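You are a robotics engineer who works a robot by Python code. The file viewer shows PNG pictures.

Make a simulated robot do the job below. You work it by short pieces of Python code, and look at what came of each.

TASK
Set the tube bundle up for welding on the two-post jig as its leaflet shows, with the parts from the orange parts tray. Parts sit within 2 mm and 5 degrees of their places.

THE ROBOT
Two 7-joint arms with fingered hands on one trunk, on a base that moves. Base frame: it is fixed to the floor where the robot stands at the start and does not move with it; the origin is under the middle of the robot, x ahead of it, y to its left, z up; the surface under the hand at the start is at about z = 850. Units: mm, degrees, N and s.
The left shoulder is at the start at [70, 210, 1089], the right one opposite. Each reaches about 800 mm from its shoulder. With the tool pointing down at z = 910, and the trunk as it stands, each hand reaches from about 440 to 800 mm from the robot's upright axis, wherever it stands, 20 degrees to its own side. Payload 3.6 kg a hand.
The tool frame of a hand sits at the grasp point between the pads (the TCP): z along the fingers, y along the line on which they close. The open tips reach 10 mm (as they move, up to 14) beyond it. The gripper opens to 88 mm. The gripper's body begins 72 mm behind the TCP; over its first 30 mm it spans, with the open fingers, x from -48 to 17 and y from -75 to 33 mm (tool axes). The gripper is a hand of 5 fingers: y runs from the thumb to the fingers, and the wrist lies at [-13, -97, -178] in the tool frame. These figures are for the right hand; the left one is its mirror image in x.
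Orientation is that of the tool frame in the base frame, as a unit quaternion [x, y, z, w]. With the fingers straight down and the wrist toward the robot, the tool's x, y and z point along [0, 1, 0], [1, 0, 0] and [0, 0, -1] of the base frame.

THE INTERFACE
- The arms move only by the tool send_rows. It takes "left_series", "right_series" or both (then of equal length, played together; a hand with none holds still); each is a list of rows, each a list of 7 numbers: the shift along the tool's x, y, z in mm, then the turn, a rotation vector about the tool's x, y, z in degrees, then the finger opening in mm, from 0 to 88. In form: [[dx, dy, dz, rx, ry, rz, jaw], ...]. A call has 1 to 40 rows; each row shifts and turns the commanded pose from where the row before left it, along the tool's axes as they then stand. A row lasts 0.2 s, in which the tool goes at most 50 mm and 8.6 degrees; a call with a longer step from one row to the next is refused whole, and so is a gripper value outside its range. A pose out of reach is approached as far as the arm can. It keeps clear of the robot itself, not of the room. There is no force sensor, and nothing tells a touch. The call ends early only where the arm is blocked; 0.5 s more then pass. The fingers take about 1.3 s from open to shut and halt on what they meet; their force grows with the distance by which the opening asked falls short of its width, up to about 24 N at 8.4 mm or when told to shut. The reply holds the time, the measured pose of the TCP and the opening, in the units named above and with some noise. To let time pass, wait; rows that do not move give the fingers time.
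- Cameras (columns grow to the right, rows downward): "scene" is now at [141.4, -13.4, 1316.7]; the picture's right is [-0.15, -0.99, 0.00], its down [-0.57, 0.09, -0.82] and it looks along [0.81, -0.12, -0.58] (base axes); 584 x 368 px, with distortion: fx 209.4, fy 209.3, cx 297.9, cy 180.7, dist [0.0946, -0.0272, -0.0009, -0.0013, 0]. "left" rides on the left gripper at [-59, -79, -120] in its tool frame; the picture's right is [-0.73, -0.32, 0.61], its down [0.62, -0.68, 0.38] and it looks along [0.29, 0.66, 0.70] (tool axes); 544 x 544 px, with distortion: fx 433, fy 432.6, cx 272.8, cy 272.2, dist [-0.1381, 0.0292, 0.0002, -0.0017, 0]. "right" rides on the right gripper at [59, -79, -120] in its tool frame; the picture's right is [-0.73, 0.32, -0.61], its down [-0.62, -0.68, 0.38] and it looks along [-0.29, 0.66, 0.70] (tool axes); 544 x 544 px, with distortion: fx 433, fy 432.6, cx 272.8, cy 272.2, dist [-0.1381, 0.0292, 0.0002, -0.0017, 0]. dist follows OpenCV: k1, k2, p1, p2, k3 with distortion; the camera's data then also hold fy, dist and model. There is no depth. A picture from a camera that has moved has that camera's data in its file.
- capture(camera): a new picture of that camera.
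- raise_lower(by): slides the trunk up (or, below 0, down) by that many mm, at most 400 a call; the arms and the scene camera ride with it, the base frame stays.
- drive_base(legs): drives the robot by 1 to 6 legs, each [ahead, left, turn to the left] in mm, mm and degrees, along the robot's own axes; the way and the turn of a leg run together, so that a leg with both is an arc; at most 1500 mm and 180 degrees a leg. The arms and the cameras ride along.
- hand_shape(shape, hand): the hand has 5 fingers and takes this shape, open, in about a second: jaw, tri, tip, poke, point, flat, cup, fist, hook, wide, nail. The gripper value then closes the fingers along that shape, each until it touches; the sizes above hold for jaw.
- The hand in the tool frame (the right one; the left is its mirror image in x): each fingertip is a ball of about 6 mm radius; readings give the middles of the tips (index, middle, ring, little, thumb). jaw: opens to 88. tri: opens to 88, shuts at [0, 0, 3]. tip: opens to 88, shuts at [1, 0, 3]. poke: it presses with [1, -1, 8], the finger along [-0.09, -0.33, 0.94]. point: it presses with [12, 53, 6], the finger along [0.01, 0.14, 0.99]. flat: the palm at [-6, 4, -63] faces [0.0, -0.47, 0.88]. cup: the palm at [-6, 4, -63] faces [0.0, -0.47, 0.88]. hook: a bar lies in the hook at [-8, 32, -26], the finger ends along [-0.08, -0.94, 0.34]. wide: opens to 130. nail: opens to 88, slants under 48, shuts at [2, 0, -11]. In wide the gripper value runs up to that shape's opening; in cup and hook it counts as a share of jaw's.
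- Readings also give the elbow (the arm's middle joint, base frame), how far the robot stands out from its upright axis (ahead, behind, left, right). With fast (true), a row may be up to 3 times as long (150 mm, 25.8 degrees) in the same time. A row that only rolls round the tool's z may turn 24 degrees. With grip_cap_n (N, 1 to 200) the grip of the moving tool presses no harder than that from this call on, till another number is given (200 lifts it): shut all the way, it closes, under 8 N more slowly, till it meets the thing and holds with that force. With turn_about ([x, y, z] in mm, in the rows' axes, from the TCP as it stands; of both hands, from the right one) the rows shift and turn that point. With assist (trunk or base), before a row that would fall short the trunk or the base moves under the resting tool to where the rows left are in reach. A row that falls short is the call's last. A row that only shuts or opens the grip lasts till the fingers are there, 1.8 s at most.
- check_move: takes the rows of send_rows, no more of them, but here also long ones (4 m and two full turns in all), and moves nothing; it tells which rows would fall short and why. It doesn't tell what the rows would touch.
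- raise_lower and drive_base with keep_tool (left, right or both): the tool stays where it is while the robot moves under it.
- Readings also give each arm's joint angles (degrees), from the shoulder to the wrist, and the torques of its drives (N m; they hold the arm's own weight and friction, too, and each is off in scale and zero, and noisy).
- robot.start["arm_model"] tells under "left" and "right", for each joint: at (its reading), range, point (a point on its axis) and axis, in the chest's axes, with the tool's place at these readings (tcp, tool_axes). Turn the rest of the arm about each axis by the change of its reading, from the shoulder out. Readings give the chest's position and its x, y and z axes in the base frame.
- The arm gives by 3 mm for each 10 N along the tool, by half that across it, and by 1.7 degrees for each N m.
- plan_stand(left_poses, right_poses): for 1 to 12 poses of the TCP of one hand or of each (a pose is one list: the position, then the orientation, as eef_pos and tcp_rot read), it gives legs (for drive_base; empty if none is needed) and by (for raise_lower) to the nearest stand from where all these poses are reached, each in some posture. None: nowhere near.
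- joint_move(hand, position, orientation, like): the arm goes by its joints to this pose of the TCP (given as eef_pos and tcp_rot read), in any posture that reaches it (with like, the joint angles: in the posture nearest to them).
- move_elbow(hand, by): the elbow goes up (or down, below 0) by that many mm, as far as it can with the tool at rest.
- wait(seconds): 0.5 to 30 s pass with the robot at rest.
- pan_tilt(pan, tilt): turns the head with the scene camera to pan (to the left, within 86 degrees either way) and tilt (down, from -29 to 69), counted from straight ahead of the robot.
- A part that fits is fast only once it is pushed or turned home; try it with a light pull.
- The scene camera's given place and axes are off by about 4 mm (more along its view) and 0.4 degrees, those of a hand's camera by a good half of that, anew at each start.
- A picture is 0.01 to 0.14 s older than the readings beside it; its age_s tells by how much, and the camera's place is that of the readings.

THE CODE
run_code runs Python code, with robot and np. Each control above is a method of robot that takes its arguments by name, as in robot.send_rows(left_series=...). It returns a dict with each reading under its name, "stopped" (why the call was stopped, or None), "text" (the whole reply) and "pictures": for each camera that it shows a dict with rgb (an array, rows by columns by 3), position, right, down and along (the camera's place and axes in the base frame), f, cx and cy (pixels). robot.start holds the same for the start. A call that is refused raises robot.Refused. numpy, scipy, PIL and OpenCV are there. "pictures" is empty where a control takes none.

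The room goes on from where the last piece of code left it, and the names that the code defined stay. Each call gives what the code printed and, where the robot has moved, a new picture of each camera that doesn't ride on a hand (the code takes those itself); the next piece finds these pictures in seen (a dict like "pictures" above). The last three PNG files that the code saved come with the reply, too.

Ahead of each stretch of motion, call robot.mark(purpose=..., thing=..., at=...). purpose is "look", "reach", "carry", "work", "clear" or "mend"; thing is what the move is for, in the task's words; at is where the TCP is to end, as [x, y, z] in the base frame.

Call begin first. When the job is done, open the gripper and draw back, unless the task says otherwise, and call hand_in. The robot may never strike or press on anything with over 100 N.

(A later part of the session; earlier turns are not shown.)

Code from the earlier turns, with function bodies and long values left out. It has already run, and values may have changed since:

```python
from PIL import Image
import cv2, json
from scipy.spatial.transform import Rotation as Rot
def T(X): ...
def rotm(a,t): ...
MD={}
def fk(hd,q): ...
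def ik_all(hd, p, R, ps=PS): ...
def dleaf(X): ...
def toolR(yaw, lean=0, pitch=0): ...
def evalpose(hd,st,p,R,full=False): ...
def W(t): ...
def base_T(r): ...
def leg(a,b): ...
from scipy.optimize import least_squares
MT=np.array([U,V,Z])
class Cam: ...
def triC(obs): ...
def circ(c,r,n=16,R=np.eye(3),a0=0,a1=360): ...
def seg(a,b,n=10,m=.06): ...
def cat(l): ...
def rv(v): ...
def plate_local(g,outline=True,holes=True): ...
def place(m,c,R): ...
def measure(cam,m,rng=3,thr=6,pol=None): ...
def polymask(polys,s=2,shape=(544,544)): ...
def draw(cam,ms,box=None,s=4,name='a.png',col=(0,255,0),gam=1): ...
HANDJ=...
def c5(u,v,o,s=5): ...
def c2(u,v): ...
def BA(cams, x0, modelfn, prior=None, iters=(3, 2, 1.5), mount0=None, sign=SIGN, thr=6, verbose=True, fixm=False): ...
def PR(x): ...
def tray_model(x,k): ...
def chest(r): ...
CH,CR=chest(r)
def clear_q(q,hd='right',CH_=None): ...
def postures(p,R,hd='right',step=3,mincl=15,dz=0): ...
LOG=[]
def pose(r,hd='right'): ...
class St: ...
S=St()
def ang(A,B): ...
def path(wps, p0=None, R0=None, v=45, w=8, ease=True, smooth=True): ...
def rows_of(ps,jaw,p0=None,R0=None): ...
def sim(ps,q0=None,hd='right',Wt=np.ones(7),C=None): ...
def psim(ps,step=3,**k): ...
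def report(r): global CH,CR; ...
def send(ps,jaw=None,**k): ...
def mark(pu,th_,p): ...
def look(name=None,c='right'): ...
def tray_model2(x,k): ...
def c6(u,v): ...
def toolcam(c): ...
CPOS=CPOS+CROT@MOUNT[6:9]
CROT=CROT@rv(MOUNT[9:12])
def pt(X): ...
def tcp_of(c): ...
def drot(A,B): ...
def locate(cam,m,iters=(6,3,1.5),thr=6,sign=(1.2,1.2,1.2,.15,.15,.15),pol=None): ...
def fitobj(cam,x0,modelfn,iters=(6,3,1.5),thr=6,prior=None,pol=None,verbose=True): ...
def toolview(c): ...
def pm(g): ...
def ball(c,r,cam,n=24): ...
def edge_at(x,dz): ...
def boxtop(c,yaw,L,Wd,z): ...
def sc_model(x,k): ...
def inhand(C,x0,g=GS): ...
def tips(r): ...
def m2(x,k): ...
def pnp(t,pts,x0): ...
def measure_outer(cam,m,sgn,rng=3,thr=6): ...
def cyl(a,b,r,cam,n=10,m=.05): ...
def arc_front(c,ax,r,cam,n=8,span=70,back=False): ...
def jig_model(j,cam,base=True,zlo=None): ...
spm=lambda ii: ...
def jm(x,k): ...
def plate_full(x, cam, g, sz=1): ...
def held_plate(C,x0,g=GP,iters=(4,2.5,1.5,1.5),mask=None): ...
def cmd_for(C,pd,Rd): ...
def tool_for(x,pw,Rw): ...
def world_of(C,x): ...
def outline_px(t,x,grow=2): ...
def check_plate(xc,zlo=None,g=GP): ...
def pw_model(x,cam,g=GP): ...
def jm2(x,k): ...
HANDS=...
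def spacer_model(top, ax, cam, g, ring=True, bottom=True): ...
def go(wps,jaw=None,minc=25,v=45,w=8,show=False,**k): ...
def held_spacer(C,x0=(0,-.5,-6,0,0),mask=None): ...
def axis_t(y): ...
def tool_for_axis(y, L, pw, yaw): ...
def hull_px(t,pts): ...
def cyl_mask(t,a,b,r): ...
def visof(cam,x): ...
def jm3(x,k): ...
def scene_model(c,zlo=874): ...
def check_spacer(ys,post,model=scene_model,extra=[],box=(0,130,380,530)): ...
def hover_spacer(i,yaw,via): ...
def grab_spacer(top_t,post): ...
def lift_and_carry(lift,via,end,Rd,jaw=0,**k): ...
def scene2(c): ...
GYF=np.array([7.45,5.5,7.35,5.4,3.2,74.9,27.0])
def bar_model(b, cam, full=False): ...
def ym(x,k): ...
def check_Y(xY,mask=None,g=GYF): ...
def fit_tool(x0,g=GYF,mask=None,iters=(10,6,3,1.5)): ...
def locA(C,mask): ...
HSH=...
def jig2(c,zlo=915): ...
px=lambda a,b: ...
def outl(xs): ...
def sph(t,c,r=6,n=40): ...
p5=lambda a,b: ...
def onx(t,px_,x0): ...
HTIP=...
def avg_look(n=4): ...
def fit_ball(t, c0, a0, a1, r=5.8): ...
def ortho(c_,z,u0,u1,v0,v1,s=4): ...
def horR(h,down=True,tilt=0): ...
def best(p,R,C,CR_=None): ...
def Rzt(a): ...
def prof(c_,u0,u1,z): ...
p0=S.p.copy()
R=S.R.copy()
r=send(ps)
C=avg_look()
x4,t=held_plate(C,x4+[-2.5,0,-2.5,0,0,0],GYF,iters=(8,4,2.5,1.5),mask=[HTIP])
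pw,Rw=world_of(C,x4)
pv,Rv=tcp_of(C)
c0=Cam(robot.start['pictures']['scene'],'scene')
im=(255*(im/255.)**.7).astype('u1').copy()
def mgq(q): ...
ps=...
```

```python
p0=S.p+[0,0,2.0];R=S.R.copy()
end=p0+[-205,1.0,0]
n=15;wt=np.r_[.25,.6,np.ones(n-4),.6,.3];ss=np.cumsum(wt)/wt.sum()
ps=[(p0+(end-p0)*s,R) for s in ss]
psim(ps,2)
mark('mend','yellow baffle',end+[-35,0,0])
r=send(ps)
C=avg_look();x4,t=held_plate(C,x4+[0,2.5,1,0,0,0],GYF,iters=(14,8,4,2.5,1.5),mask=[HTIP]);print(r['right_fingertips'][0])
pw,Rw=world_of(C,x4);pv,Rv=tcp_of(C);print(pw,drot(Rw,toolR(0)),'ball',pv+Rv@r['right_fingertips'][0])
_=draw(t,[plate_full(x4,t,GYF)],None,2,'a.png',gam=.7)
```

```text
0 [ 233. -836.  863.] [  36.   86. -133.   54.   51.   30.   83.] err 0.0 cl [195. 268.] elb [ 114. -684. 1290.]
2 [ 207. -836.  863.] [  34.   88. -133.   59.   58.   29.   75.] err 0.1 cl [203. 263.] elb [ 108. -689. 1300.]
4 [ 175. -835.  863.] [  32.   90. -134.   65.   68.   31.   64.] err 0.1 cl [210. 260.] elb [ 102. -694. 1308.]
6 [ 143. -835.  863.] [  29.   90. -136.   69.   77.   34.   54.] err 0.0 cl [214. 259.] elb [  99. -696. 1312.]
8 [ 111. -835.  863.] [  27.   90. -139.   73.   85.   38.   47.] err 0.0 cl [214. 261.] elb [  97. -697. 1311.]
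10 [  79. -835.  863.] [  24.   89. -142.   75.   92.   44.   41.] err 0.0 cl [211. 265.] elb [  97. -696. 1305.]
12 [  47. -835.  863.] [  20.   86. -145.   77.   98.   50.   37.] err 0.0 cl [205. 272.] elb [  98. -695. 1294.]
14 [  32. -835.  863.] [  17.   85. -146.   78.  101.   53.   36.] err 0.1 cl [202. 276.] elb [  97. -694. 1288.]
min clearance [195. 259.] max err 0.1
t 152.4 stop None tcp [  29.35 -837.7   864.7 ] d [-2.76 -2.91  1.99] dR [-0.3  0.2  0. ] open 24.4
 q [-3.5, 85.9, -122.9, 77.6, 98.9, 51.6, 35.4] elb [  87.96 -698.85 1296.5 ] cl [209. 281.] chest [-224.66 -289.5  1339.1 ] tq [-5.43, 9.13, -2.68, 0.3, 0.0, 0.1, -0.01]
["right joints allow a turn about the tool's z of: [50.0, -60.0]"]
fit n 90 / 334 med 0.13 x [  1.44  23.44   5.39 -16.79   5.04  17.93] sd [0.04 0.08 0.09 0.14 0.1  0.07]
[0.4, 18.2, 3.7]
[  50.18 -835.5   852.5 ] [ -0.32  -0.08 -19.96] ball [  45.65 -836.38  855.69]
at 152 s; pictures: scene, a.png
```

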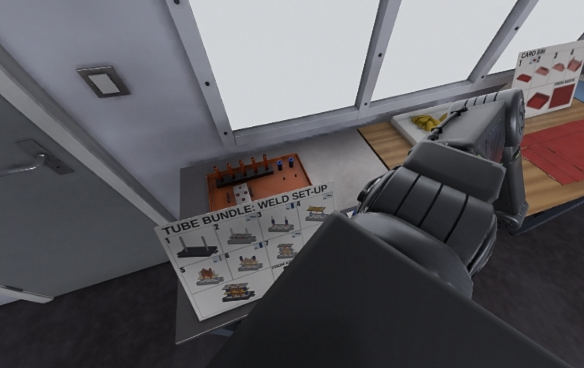

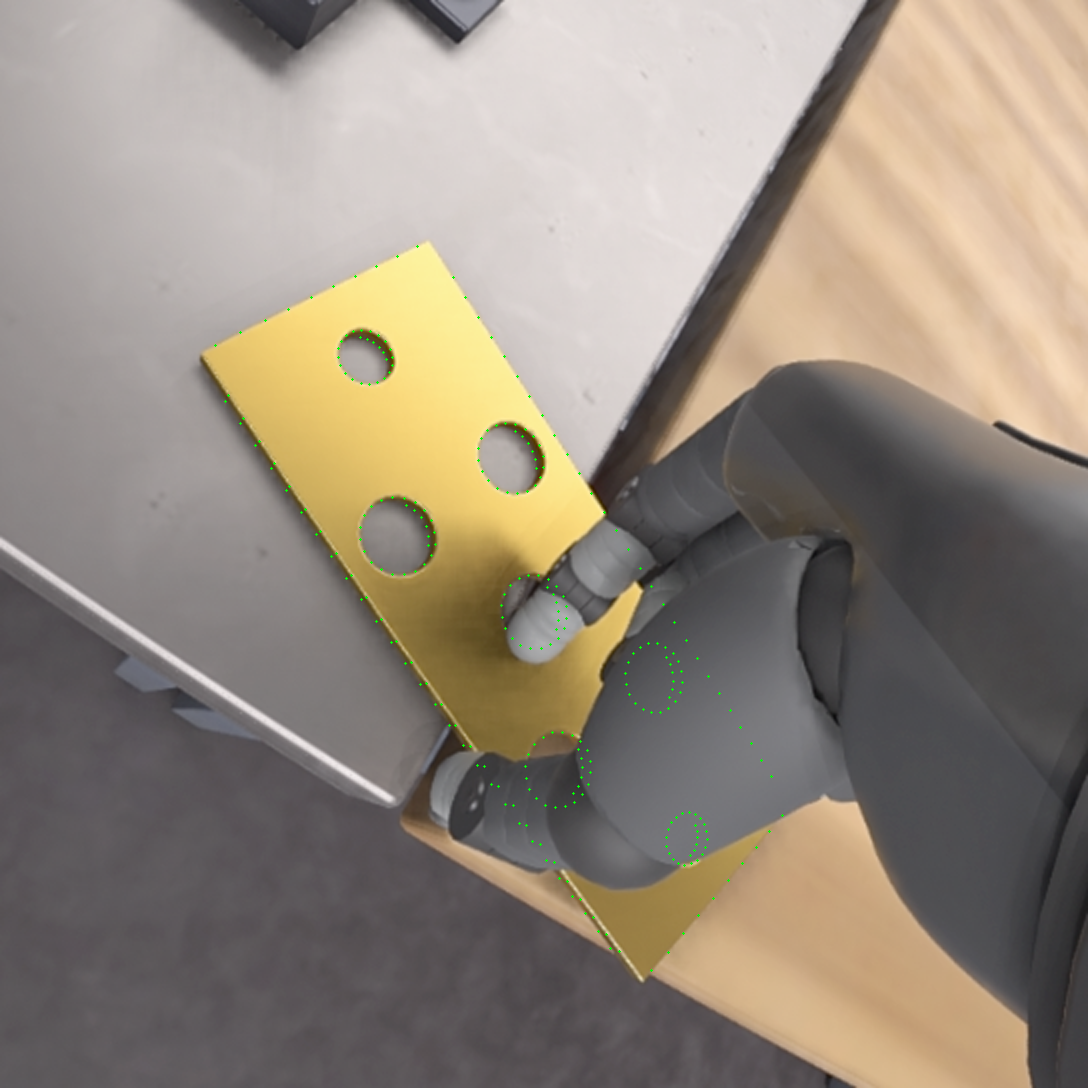

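```python
zt=pw[2]-3.2
im=ortho(C,zt,-30,120,-930,-740,6);im=(255*(im/255.)**.7).astype('u1').copy()
for u in range(-30,121,10): cv2.line(im,(0,(120-u)*6),(20+30*(u==0),(120-u)*6),(0,255,0),1)
Image.fromarray(im).save('a.png')
print(np.arange(10,-12,-.5))
for a,b in[(-790,-780),(-828,-820),(-880,-870),(-935,-925)]:
    print(a,np.round(ortho(C,zt,-12,10,a,b,2).astype(float).mean(1)[:,0]).astype(int))
print(C.pos)
```

```text
[ 10.    9.5   9.    8.5   8.    7.5   7.    6.5   6.    5.5   5.    4.5   4.    3.5   3.    2.5   2.    1.5   1.    0.5   0.   -0.5  -1.   -1.5  -2.   -2.5  -3.   -3.5
  -4.   -4.5  -5.   -5.5  -6.   -6.5  -7.   -7.5  -8.   -8.5  -9.   -9.5 -10.  -10.5 -11.  -11.5]
-790 [100 100 100  99  99 100 100 101  99 109 199 216 171  91  79  77  73  74  67  62  59  58  58  57  57  52  46  48  49  50  51  52  53  54  55  56  57  57  58  58  59  59
  59  60]
-828 [ 96  96  98  99 100  99 100 101 100 146 228 223 141  90  86  82  70  64  54  53  53  53  54  55  56  57  58  58  58  58  58  59  58  57  57  57  56  56  57  56  56  56
  57  57]
-880 [131 128 126 124 123 125 121 118 132 153 170 175 171 171 169 159 147  85  54  54  54  54  54  55  55  54  54  53  52  52  52  51  51  51  50  50  49  50  50  50  50  51
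  50  51]
-935 [202 201 201 200 200 199 199 198 196 194 192 184 180 178 170 160 121  66  59  58  57  57  56  56  55  56  56  56  55  55  54  54  54  54  55  55  56  57  57  58  59  59
  60  53]
[  -9.14 -776.49 1005.23]
at 152 s; pictures: a.png
```

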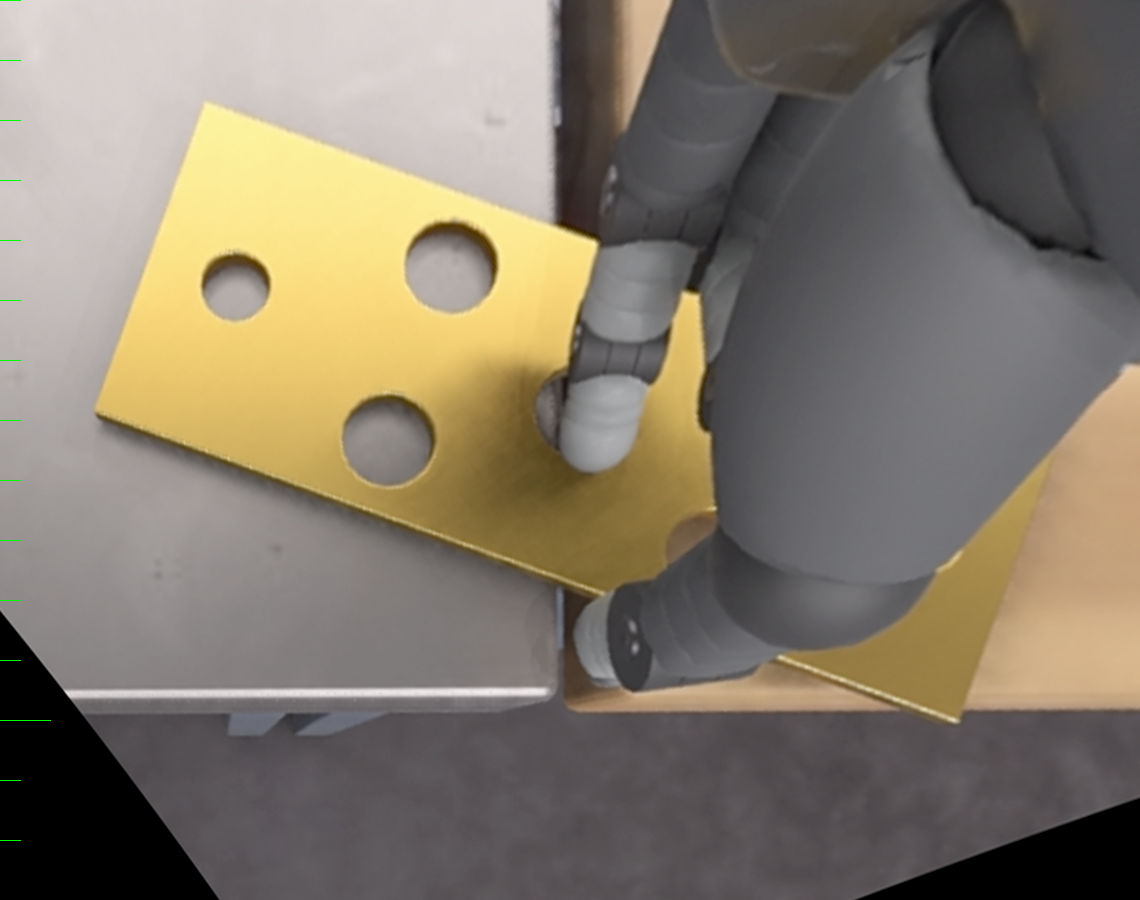

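```python
p0=S.p.copy();R=S.R.copy()
ps=[(p0+[-a,0,0],R) for a in(3,10,18,26,32,35,36,36,36)]+[(p0+[-35.5,0,3],R),(p0+[-35,0,9],R),(p0+[-35,0,22],R),(p0+[-35,0,38],R),(p0+[-35,0,45],R)]
psim(ps,4)
r=send(ps)
C=avg_look();pv,Rv=tcp_of(C)
def x_in_tool(C,pw,Rw):
    pv,Rv=tcp_of(C);Rr=Rv.T@Rw
    f=least_squares(lambda a:Rot.from_matrix(PR(np.r_[0,0,0,a])@Rr.T).as_rotvec(),[0,0,0.]).x
    return np.r_[Rv.T@(pw-pv),f]
x5,t=held_plate(C,x_in_tool(C,pw+[-36,0,0],Rw),GYF,iters=(14,8,4,2.5,1.5),mask=[HTIP])
pw,Rw=world_of(C,x5);print(pw,drot(Rw,toolR(0)))
_=draw(t,[plate_full(x5,t,GYF)],None,2,'a.png',gam=.7)
for a,b in[(-790,-780),(-935,-925)]:
    print(a,np.round(ortho(C,pw[2]-3.2,-12,10,a,b,2).astype(float).mean(1)[:,0]).astype(int))
print(C.pos)
```

```text
0 [  29. -835.  863.] [  -3.   86. -123.   78.   99.   51.   35.] err 0.0 cl [209. 277.] elb [  90. -699. 1293.]
4 [   0. -835.  863.] [  -6.   83. -124.   79.  103.   56.   33.] err 0.1 cl [206. 287.] elb [  85. -700. 1282.]
8 [  -4. -835.  863.] [  -7.   83. -125.   79.  103.   57.   32.] err 0.0 cl [205. 288.] elb [  84. -700. 1280.]
12 [  -3. -835.  901.] [  -6.   90. -125.   85.  100.   57.   31.] err 0.0 cl [220. 296.] elb [  91. -702. 1316.]
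13 [  -3. -835.  908.] [  -6.   91. -125.   86.   99.   58.   31.] err 0.1 cl [223. 298.] elb [  91. -702. 1322.]
min clearance [205. 277.] max err 0.1
t 155.7 stop None tcp [  -6.94 -836.42  909.6 ] d [-4.05 -1.64  1.89] dR [-0.2  0.2  0. ] open 23.0
 q [-8.1, 90.6, -124.3, 86.0, 99.4, 58.5, 31.3] elb [  86.99 -701.7  1323.4 ] cl [222. 302.] chest [-225.   -289.74 1339.  ] tq [-5.55, 10.45, -2.83, -0.11, 0.09, 0.31, 0.08]
["right joints allow a turn about the tool's z of: [60.0, -60.0]"]
fit n 193 / 334 med 0.24 x [  0.69  35.78  47.9  -17.02   4.53  15.81] sd [0.04 0.09 0.12 0.16 0.13 0.09]
[  12.24 -837.05  852.98] [ -0.17  -0.03 -17.77]
-790 [167 166 165 164 163 162 162 161 160 159 159 159 157 158 161 150 136 125 106  88  73  64  63  64  65  65  64  63  66  71  70  70  71  71  72  72  70  70  70  70  71  73
  73  72]
-935 [ 88  88  88  88  88  88  87  87  87  87  87  87  87  87  87  87  87  88  90  94  98 104 109 114 116 115 102  77  63  61  61  61  61  61  62  61  61  60  59  57  56  54
  54  54]
[ -45.79 -777.67 1050.13]
at 156 s; pictures: scene, a.png
```

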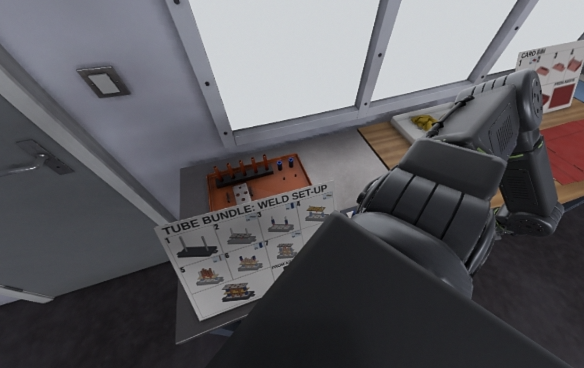

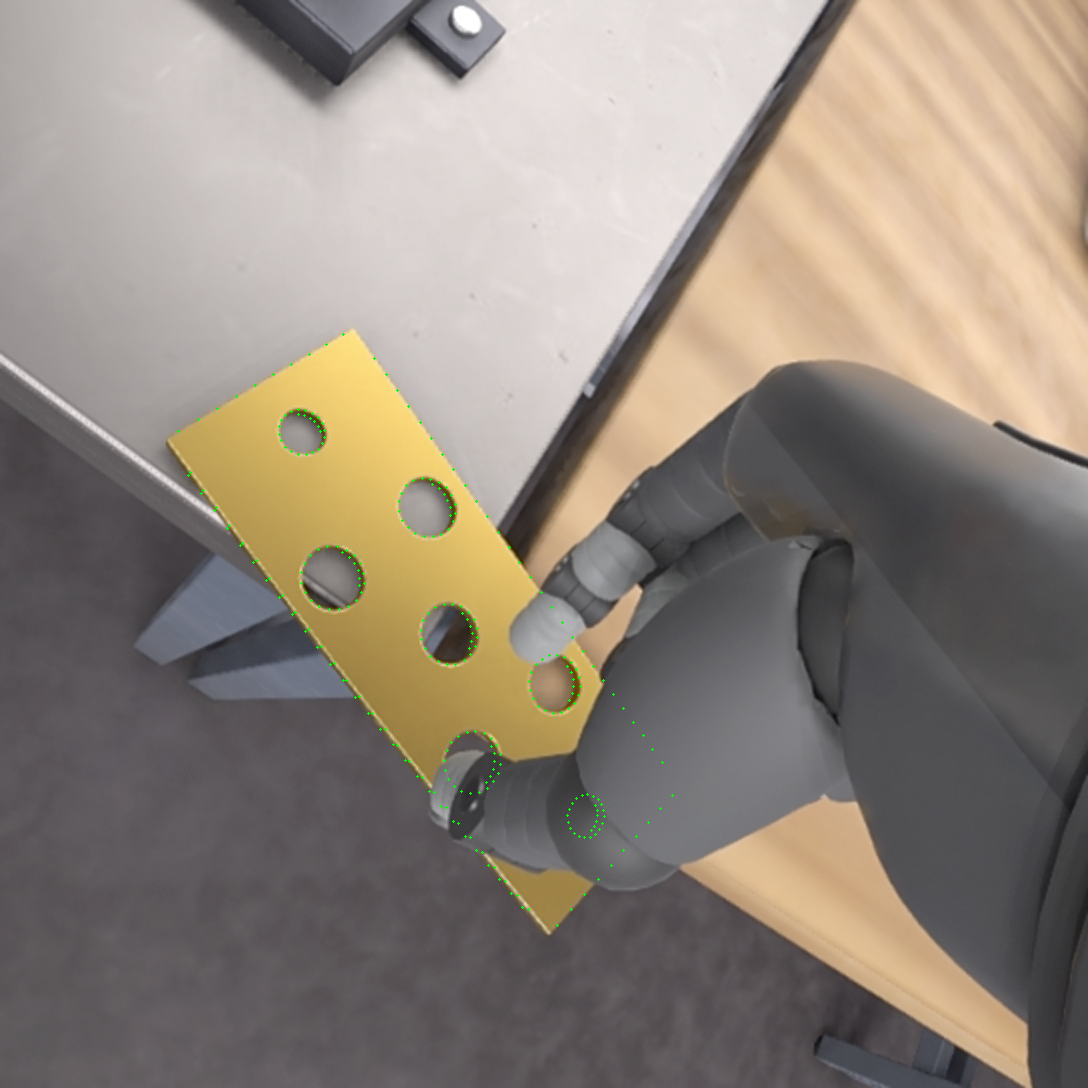

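```python
PWe,RWe=pw.copy(),Rw.copy()
im=ortho(c0,0,-1400,300,-1700,500,.5);im=(255*(im/255.)**.55).astype('u1').copy()
f=lambda u,v:(int((500-v)*.5),int((300-u)*.5))
cv2.circle(im,f(-225,-288),150,(0,255,0),1);cv2.circle(im,f(-225-400*.848,-288-400*.53),150,(255,255,0),1)
Image.fromarray(im).save('a.png')
print(np.round(ortho(C,pw[2]-3.2,-12,10,-750,-740,2).astype(float).mean(1)[:,0]).astype(int))
pl=robot.capture(camera='left')['pictures']['left'];Image.fromarray(pl['rgb']).save('b.png')
```

```text
[132 131 130 130 130 129 129 128 128 128 127 125 112 128 197 211 176 102  80  67  64  65  65  66  68  66  65  66  66  55  48  50  50  50  50  50  50  49  49  48  47  47
  46  46]
at 156 s; pictures: a.png, b.png
```

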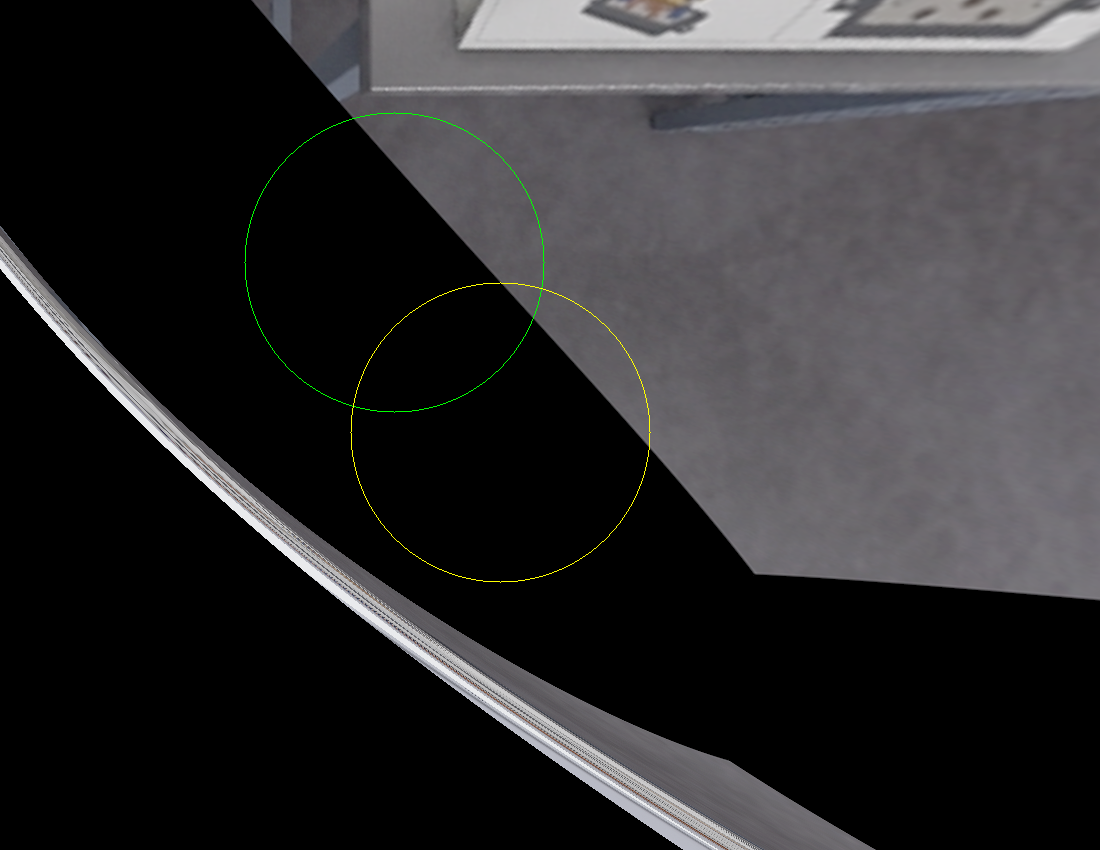

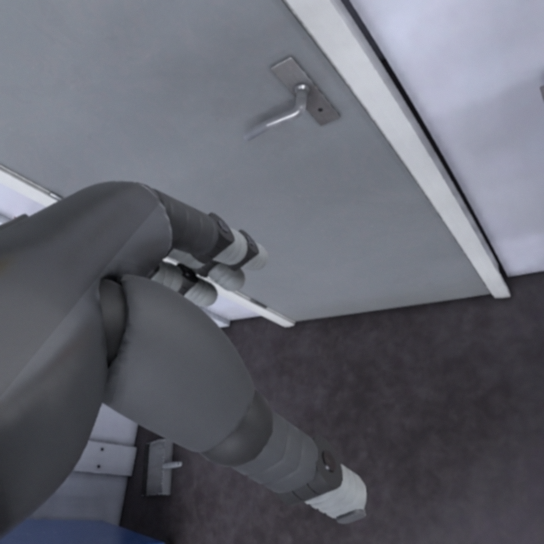

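```python
CH0,CR0=CH.copy(),CR.copy();Q_before=np.array(S.r['right_joint angles']);XYH0=S.r['robot x, y, heading']
mark('mend','yellow baffle',[-6,-841,851])
r=robot.drive_base(legs=[[-400,0,0]]);report(r)
Rd=CR@CR0.T;yawd=np.degrees(np.arctan2(Rd[1,0],Rd[0,0]));Rd=Rzt(yawd)
S.p=CH+Rd@(S.p-CH0);S.p[2]=LOG[-1][0][2];S.R=Rd@S.R
report(r);print(r['text'].split('\n')[-8:])
Rg=horR(0);pre=np.array([-70,-841,853.])
for sg in(1,-1):
    # intermediate: half pitch, half roll
    R1=toolR(0,0,-38)@rotm([0,0,1],np.radians(90*sg))
    ps=path([((-230,-950,900),R1),(pre,Rg)],v=45,w=8)
    print(sg,len(ps),R1[:,2]);psim(ps,3)
```

```text
t 158.4 stop None tcp [ -344.44 -1049.63   909.9 ] d [-341.55 -214.85    2.19] dR [-0.3  0.3  0.1] open 23.0
 q [-8.2, 90.6, -124.3, 85.8, 99.3, 58.5, 31.5] elb [-248.7  -913.56 1320.5 ] cl [555. 639.] chest [-562.81 -500.84 1338.7 ] tq [-5.31, 10.32, -3.1, 0.48, 0.12, 0.24, -0.01]
t 158.4 stop None tcp [ -344.44 -1049.63   909.9 ] d [-3.84 -3.78  2.19] dR [-0.3  0.3  0. ] open 23.0
 q [-8.2, 90.6, -124.3, 85.8, 99.3, 58.5, 31.5] elb [-248.7  -913.56 1320.5 ] cl [555. 639.] chest [-562.81 -500.84 1338.7 ] tq [-5.31, 10.32, -3.1, 0.48, 0.12, 0.24, -0.01]
['right_joint torques: [-5.31, 10.32, -3.1, 0.48, 0.12, 0.24, -0.01]', 'right_elbow: [679.6, -930.3, 1320.5]', 'trunk travel left (down, up): [-875.0, 65.0]', 'robot x, y, heading: [174.0, -823.4, 72.0]', 'stands out: [560.0, 267.0, 498.0, 648.0]', 'chest position: [173.1, -818.7, 1338.7]', 'chest axes: [[0.3028, 0.953, -0.0029], [-0.953, 0.3028, 0.001], [0.0019, 0.0024, 1.0]]', 'head pan, tilt: [-50.0, 52.1]']
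1 27 [ 0.62  0.   -0.79]
0 [ -337. -1042.   908.] [  -8.   91. -124.   87.  101.   59.   33.] err 0.0 cl [555. 631.] elb [-246. -913. 1322.]
3 [ -315. -1021.   907.] [  -6.   91. -123.   94.  115.   65.   41.] err 0.0 cl [555. 604.] elb [-246. -913. 1319.]
6 [-290. -999.  905.] [  -4.   90. -121.  101.  130.   70.   48.] err 0.0 cl [553. 567.] elb [-245. -912. 1315.]
9 [-263. -976.  903.] [   0.   89. -117.  109.  146.   75.   55.] err 0.1 cl [550. 527.] elb [-242. -910. 1309.]
12 [-234. -953.  900.] [   5.   88. -111.  114.  164.   79.   61.] err 0.0 cl [514. 486.] elb [-238. -906. 1299.]
15 [-202. -929.  895.] [-65.  90. -35. 114. 161.  70.  79.] err 0.0 cl [493. 456.] elb [-238. -907. 1308.]
18 [-167. -904.  886.] [-63.  88. -33. 111. 152.  62. 101.] err 0.0 cl [476. 426.] elb [-241. -909. 1305.]
21 [-129. -879.  874.] [-59.  81. -29. 105. 142.  55. 120.] err 0.0 cl [451. 398.] elb [-266. -919. 1285.]
24 [ -88. -853.  860.] [-51.  70. -24.  97. 130.  47. 137.] err 0.0 cl [416. 359.] elb [-307. -923. 1243.]
26 [ -70. -841.  853.] [-46.  64. -22.  93. 124.  44. 145.] err 0.0 cl [398. 335.] elb [-323. -918. 1218.]
min clearance [398. 335.] max err 0.1
-1 27 [ 0.62  0.   -0.79]
0 [ -337. -1043.   908.] [  -7.   91. -124.   87.  100.   59.   27.] err 0.0 cl [555. 625.] elb [-246. -913. 1322.]
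3 [ -316. -1022.   907.] [  -7.   90. -123.   89.  100.   70.    3.] err 0.0 cl [554. 580.] elb [-247. -913. 1317.]
6 [ -292. -1000.   906.] [  -6.   88. -123.   88.   96.   78.  -18.] err 0.0 cl [553. 538.] elb [-248. -913. 1307.]
9 [-265. -978.  903.] [-27.  87. -98.  84.  87.  81. -35.] err 0.1 cl [553. 501.] elb [-252. -914. 1302.]
12 [-236. -955.  901.] [-36.  87. -84.  79.  76.  81. -50.] err 0.0 cl [553. 471.] elb [-254. -915. 1298.]
15 [-204. -931.  896.] [-33.  92. -81.  90.  81.  68. -78.] err 0.0 cl [549. 435.] elb [-236. -907. 1319.]
18 [-169. -906.  887.] [ -28.   93.  -76.   99.   97.   56. -113.] err 0.0 cl [537. 400.] elb [-230. -904. 1324.]
21 [-130. -880.  874.] [ -24.   89.  -71.  102.  117.   52. -154.] err 0.0 cl [477. 369.] elb [-236. -906. 1302.]
24 [ -89. -853.  860.] [  45.   73. -146.   94.  133.   67. -172.] err 12.8 cl [428. 347.] elb [-192. -858. 1248.]
26 [ -70. -841.  853.] [  42.   65. -147.   85.  136.   73. -172.] err 31.9 cl [416. 341.] elb [-184. -833. 1217.]
min clearance [416. 341.] max err 31.9
at 158 s; pictures: scene
```

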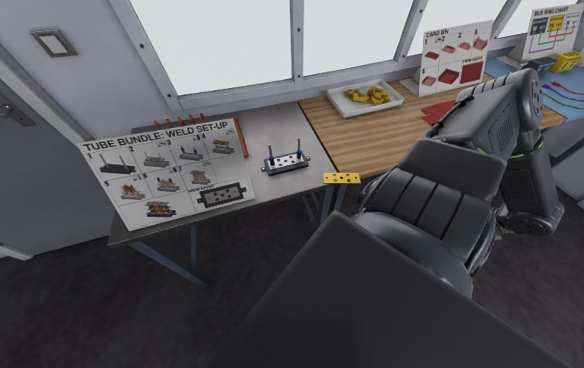

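```python
pre=np.array([-130,-842,862.])
o=ik_all('right',CR.T@(pre-CH),CR.T@Rg);Q,E,Wr,mg=o
q0=np.array(S.r['right_joint angles'])
cand=[i for i in range(len(Q)) if Q[i][5]<0 and abs(Q[i][0])<60 and Q[i][1]>45]
for i in cand[::2]:print(np.round(Q[i]),round(mg[i]),np.round(CR@E[i]+CH))
i=min(cand,key=lambda i:np.abs(Q[i]-[-27,69,-39,86,-50,-41,-32])[:3].sum());qL=Q[i];print('pick',qL)
for s in np.linspace(0,1,9):
    t_,R_,pts_,_=fk('right',q0+(qL-q0)*s);print(np.round(CR@t_+CH),np.round((CR@R_)[:,2],2),np.round(CR@pts_[5]+CH))
pp=np.array([-4,-841,851.])
ps=path([(pp,Rg),(pp+[0,0,30],Rg),((70,-740,995),horR(10)),((147,-640,995),horR(18)),((147,-640,913),horR(18)),((100,-655,915),horR(18))],p0=pre,R0=Rg,v=45,smooth=False)
psim(ps,2,q0=qL)
```

```text
[  38.   71. -141.   99.  -41.  -80.   -9.] 1 [-198. -854. 1229.]
[  18.   75. -116.   99.  -46.  -74.  -15.] 7 [-224. -879. 1235.]
[-13.  76. -80.  99. -51. -68. -20.] 13 [-254. -899. 1238.]
[-38.  73. -48.  99. -55. -62. -25.] 19 [-287. -914. 1238.]
[-52.  67. -29.  99. -59. -55. -30.] 14 [-322. -925. 1235.]
[-58.  60. -16.  99. -62. -49. -35.] 8 [-358. -929. 1229.]
pick [-45.92  70.15 -37.45  99.34 -57.02 -58.8  -27.62]
[ -346. -1050.   909.] [-0.3   0.01 -0.95] [ -384. -1062.  1108.]
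[-402. -994.  872.] [-0.55 -0.04 -0.84] [ -377. -1032.  1070.]
[-445. -965.  852.] [-0.63 -0.22 -0.74] [-370. -999. 1037.]
[-460. -958.  831.] [-0.52 -0.44 -0.73] [-364. -966. 1010.]
[-438. -960.  805.] [-0.24 -0.58 -0.78] [-356. -932.  988.]
[-381. -953.  780.] [ 0.16 -0.59 -0.79] [-347. -901.  973.]
[-297. -928.  772.] [ 0.57 -0.46 -0.68] [-336. -872.  963.]
[-206. -888.  798.] [ 0.88 -0.24 -0.4 ] [-323. -848.  959.]
[-128. -842.  863.] [1. 0. 0.] [-307. -830.  959.]
0 [-109. -842.  860.] [-44.  70. -37.  98. -56. -56. -28.] err 0.0 cl [425. 350.] elb [-300. -918. 1236.]
2 [ -25. -841.  853.] [-32.  69. -35.  88. -51. -42. -32.] err 0.0 cl [372. 318.] elb [-285. -906. 1220.]
4 [  11. -821.  904.] [-33.  80. -33.  97. -42. -43. -35.] err 0.0 cl [356. 295.] elb [-251. -907. 1265.]
6 [  48. -770.  961.] [-31.  89. -30. 105. -32. -41. -42.] err 0.0 cl [327. 246.] elb [-221. -897. 1310.]
8 [  90. -714.  995.] [-24.  86. -23. 106. -16. -34. -66.] err 0.0 cl [282. 189.] elb [-222. -896. 1297.]
10 [ 142. -647.  995.] [   3.   72.  -34.   97.    6.  -30. -103.] err 0.0 cl [213. 128.] elb [-216. -870. 1229.]
12 [ 147. -640.  919.] [   6.   58.  -35.   81.   -2.  -23. -105.] err 0.0 cl [183. 117.] elb [-225. -835. 1167.]
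14 [ 100. -655.  915.] [ -9.  60. -26.  91. -11. -26. -98.] err 0.0 cl [218. 137.] elb [-255. -862. 1171.]
min clearance [183. 117.] max err 0.0
at 158 s; pictures: none, as the robot has not moved
```

```python
r=robot.hand_shape(shape='tri',hand='right');S.jaw=88
def jmove(p,R,like):
    r=robot.joint_move(hand='right',position=[float(a) for a in W(p)],orientation=[float(a) for a in Rot.from_matrix(MT.T@R).as_quat()],like=[float(a) for a in like])
    S.p,S.R=np.array(p,float),R.copy();report(r);return r
r=jmove(pre,Rg,qL)
print(r['text'][:300])
C=look('b.png')
```

```text
t 162.4 stop None tcp [-130.92 -842.08  861.7 ] d [-0.92 -0.08 -0.3 ] dR [-0.2  0.3 -0.3] open 83.1
 q [-45.5, 70.1, -38.0, 99.6, -56.2, -58.8, -28.3] elb [-305.03 -917.97 1235.6 ] cl [440. 359.] chest [-565.   -500.95 1338.8 ] tq [-2.2, 5.23, 0.77, 1.88, -0.2, -0.26, -0.08]
t: 162.4
left_eef_pos: [163.3, -301.9, 1295.7]
left_tcp_rot: [0.152, 0.988, -0.001, 0.0]
left_opening: 87.7
left_shape: jaw
left_fingertips: [[-5.1, 49.3, 1.6], [8.2, 49.9, 3.1], [23.0, 49.7, 0.7], [36.0, 48.2, -16.2], [-0.1, -50.3, 0.4]]
left_joint angles: [117.9, 52.1, -96.4, 119.2, 78.5, -81.0, 6
at 162 s; pictures: scene, b.png
```

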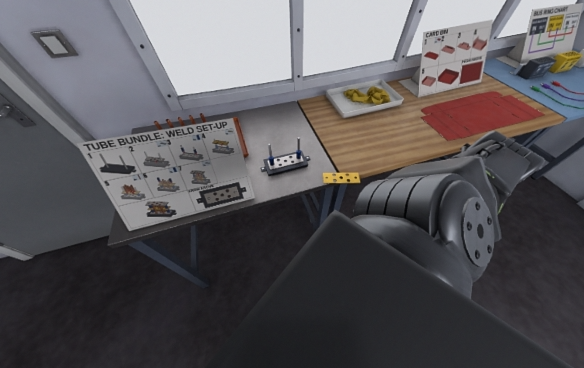

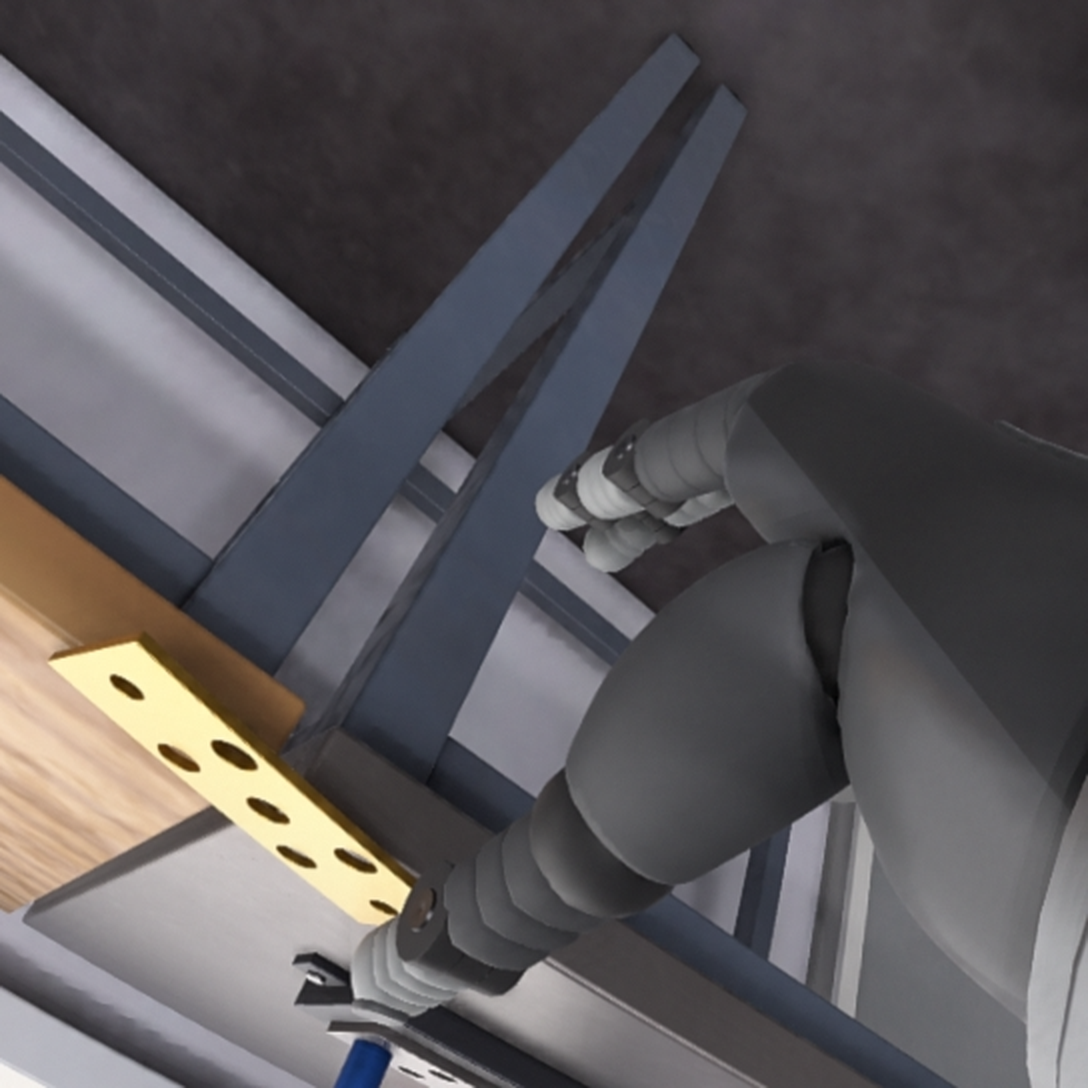

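```python
K=np.array([[-1,0,0],[0,0,1],[0,1,0.]]).T
def viewK(C,mask):
    t=toolview(C);t.pos=K.T@CPOS;t.R=K.T@CROT;t.mask=polymask(mask);t.vis=[0,1,0,0];return t
def par(Rr): return least_squares(lambda a:Rot.from_matrix(PR(np.r_[0,0,0,a])@Rr.T).as_rotvec(),[0,0,0.]).x
def xK(C,pw,Rw):
    pv,Rv=tcp_of(C);Rk=Rv@K;return np.r_[Rk.T@(pw-pv),par(Rk.T@Rw)]
def worldK(C,x):
    pv,Rv=tcp_of(C);Rk=Rv@K;return pv+Rk@x[:3],Rk@PR(x)
C=avg_look();t=viewK(C,[HANDJ]);x0=xK(C,PWe,RWe);print(x0)
uv=np.array([(50,657),(142,633),(127,686),(178,757),(234,754),(268,810),(296,856),(356,859),(385,907)])/2-.25
Xl=np.array([(-75,27,0),(-75,-27,0),(-60,0,0),(-28,15,0),(-28,-15,0),(0,0,0),(28,15,0),(28,-15,0),(60,0,0)],float)
s=least_squares(lambda x:(t.proj(Xl@PR(x).T+x[:3])-uv).ravel(),x0);print(s.x,np.abs(s.fun).max())
xk=fitobj(t,s.x,lambda y:plate_full(y,t,GYF),iters=(3,2,1.5))
pw,Rw=worldK(C,xk);print(pw,drot(Rw,toolR(0)))
_=draw(t,[plate_full(xk,t,GYF)],(0,300,240,480),5,'a.png',gam=.8)
```

```text
[  5.22 146.02   7.07  -0.32   0.19  17.41]
[  6.44 144.69   7.96  -1.4    1.01  17.42] 1.117833161689191
fit n 261 / 334 med 0.16 x [  6.35 144.47   7.34  -0.46   0.29  17.4 ] sd [0.07 0.33 0.12 0.06 0.06 0.13]
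[  10.7  -835.9   852.73] [ -0.09  -0.18 -17.75]
at 162 s; pictures: a.png
```

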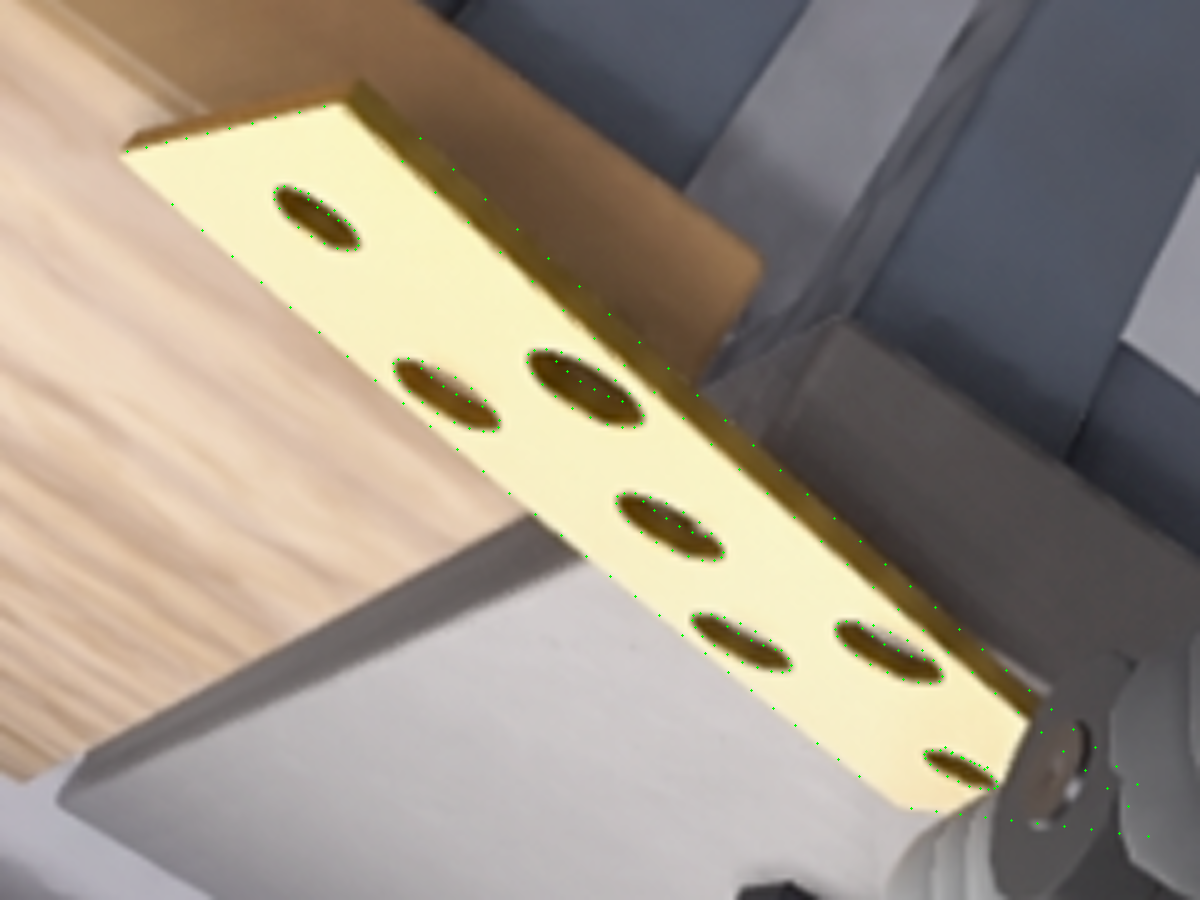

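```python
goalK=np.array([3,22,-1.6])
r=go([(S.p+S.R@K@(xk[:3]-goalK-[0,24,0]),None)],lambda s:88+(28-88)*min(1,s*1.3),v=22)
print(tips(r))
C=avg_look();t=viewK(C,[HANDS])
xk=fitobj(t,np.r_[goalK+[0,24,0],xk[3:]],lambda y:plate_full(y,t,GYF),iters=(10,6,3,2,1.5))
pw,Rw=worldK(C,xk);print(pw,drot(Rw,toolR(0)))
_=draw(t,[plate_full(xk,t,GYF)],None,2,'a.png',gam=.7)
```

```text
t 164.2 stop None tcp [ -32.42 -838.8   853.2 ] d [-0.89 -0.16  0.14] dR [-0.2  0.2 -0.1] open 26.9
 q [-33.0, 69.2, -35.1, 89.3, -50.4, -43.7, -32.9] elb [-285.61 -904.81 1222.8 ] cl [374. 317.] chest [-564.72 -500.93 1338.8 ] tq [0.35, 7.37, 1.62, 1.19, -0.07, -0.2, -0.01]
["right joints allow a turn about the tool's z of: [90.0, -120.0]"]
[[6.5, 16.5, 2.9], [-6.9, 18.7, 2.5], [-0.4, -18.0, 2.0]]
fit n 191 / 334 med 0.11 x [ 2.34 45.58 -0.03 -0.13  0.29 17.54] sd [0.03 0.14 0.07 0.05 0.05 0.08]
[  11.81 -835.93  852.69] [  0.02  -0.07 -17.77]
at 164 s; pictures: scene, a.png
```

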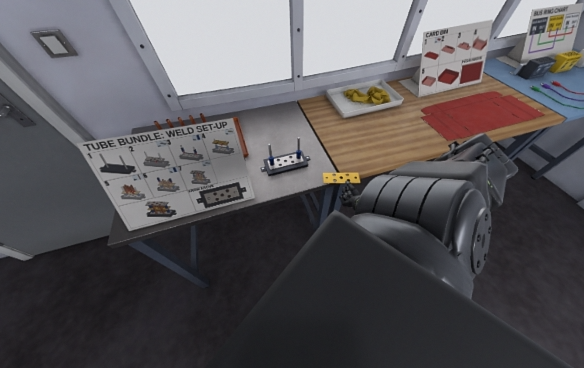

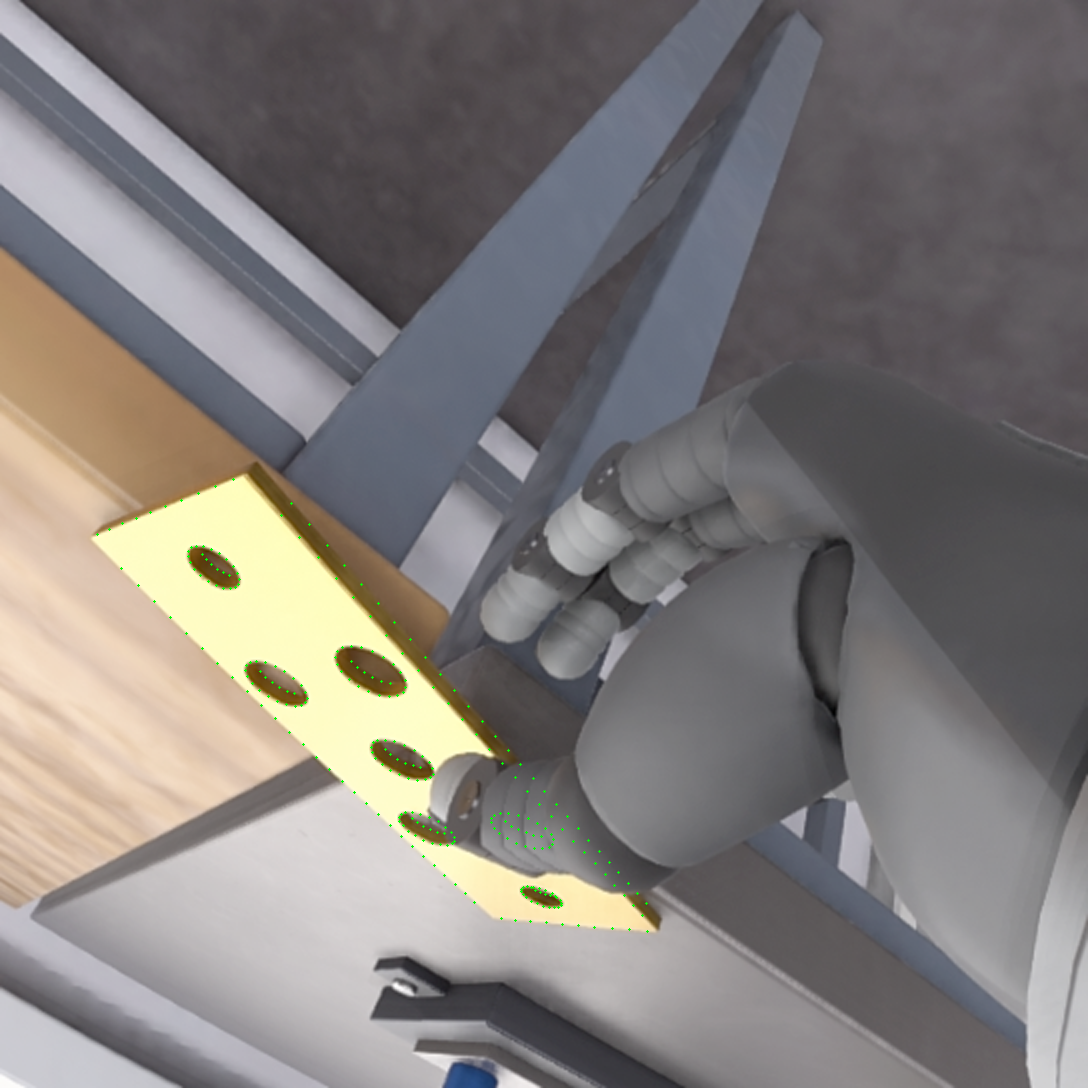

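```python
goalK=np.array([2.8,22,-1.1])
r=go([(S.p+S.R@K@(xk[:3]-goalK),None)],v=8)
C=avg_look();t=viewK(C,[HANDS])
xk=fitobj(t,np.r_[goalK,xk[3:]],lambda y:plate_full(y,t,GYF),iters=(6,3,2,1.5))
assert np.abs(xk[:3]-goalK).max()<2.0
r=send([(S.p,S.R)],0,grip_cap_n=15);print(tips(r))
C=avg_look();t=viewK(C,[HSH])
xk=fitobj(t,xk,lambda y:plate_full(y,t,GYF),iters=(10,6,3,2,1.5))
_=draw(t,[plate_full(xk,t,GYF)],(0,200,400,500),4,'a.png',gam=.7)
```

```text
t 165.6 stop None tcp [  -9.06 -839.08  850.3 ] d [-1.1   0.03 -1.69] dR [-0.1  0.1 -0.2] open 27.1
 q [-29.4, 68.2, -34.8, 85.7, -49.7, -39.6, -34.1] elb [-284.22 -900.09 1213.7 ] cl [361. 310.] chest [-564.44 -500.91 1338.8 ] tq [0.59, 7.04, 1.58, 1.63, -0.17, -0.2, -0.03]
["right joints allow a turn about the tool's z of: [90.0, -120.0]"]
fit n 193 / 334 med 0.15 x [ 3.27 22.21 -2.28 -0.22  0.26 17.54] sd [0.03 0.11 0.06 0.05 0.04 0.06]
t 167.4 stop None tcp [  -8.97 -839.29  849.9 ] d [-1.02 -0.18 -2.09] dR [-0.2  0.3 -0.2] open 0.2
 q [-29.3, 68.2, -34.8, 85.6, -49.6, -39.5, -34.2] elb [-284.22 -900.09 1213.7 ] cl [361. 311.] chest [-563.33 -502.38 1338.4 ] tq [0.74, 7.88, 1.81, 1.99, -0.23, -0.41, -0.06]
["right joints allow a turn about the tool's z of: [90.0, -120.0]"]
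[[4.9, 3.6, 2.8], [-12.1, 2.9, 2.4], [-1.8, -8.2, 2.2]]
fit n 287 / 334 med 0.16 x [ 5.46 22.03 -3.05  0.39  0.33 17.31] sd [0.03 0.09 0.05 0.05 0.03 0.05]
at 167 s; pictures: scene, a.png
```

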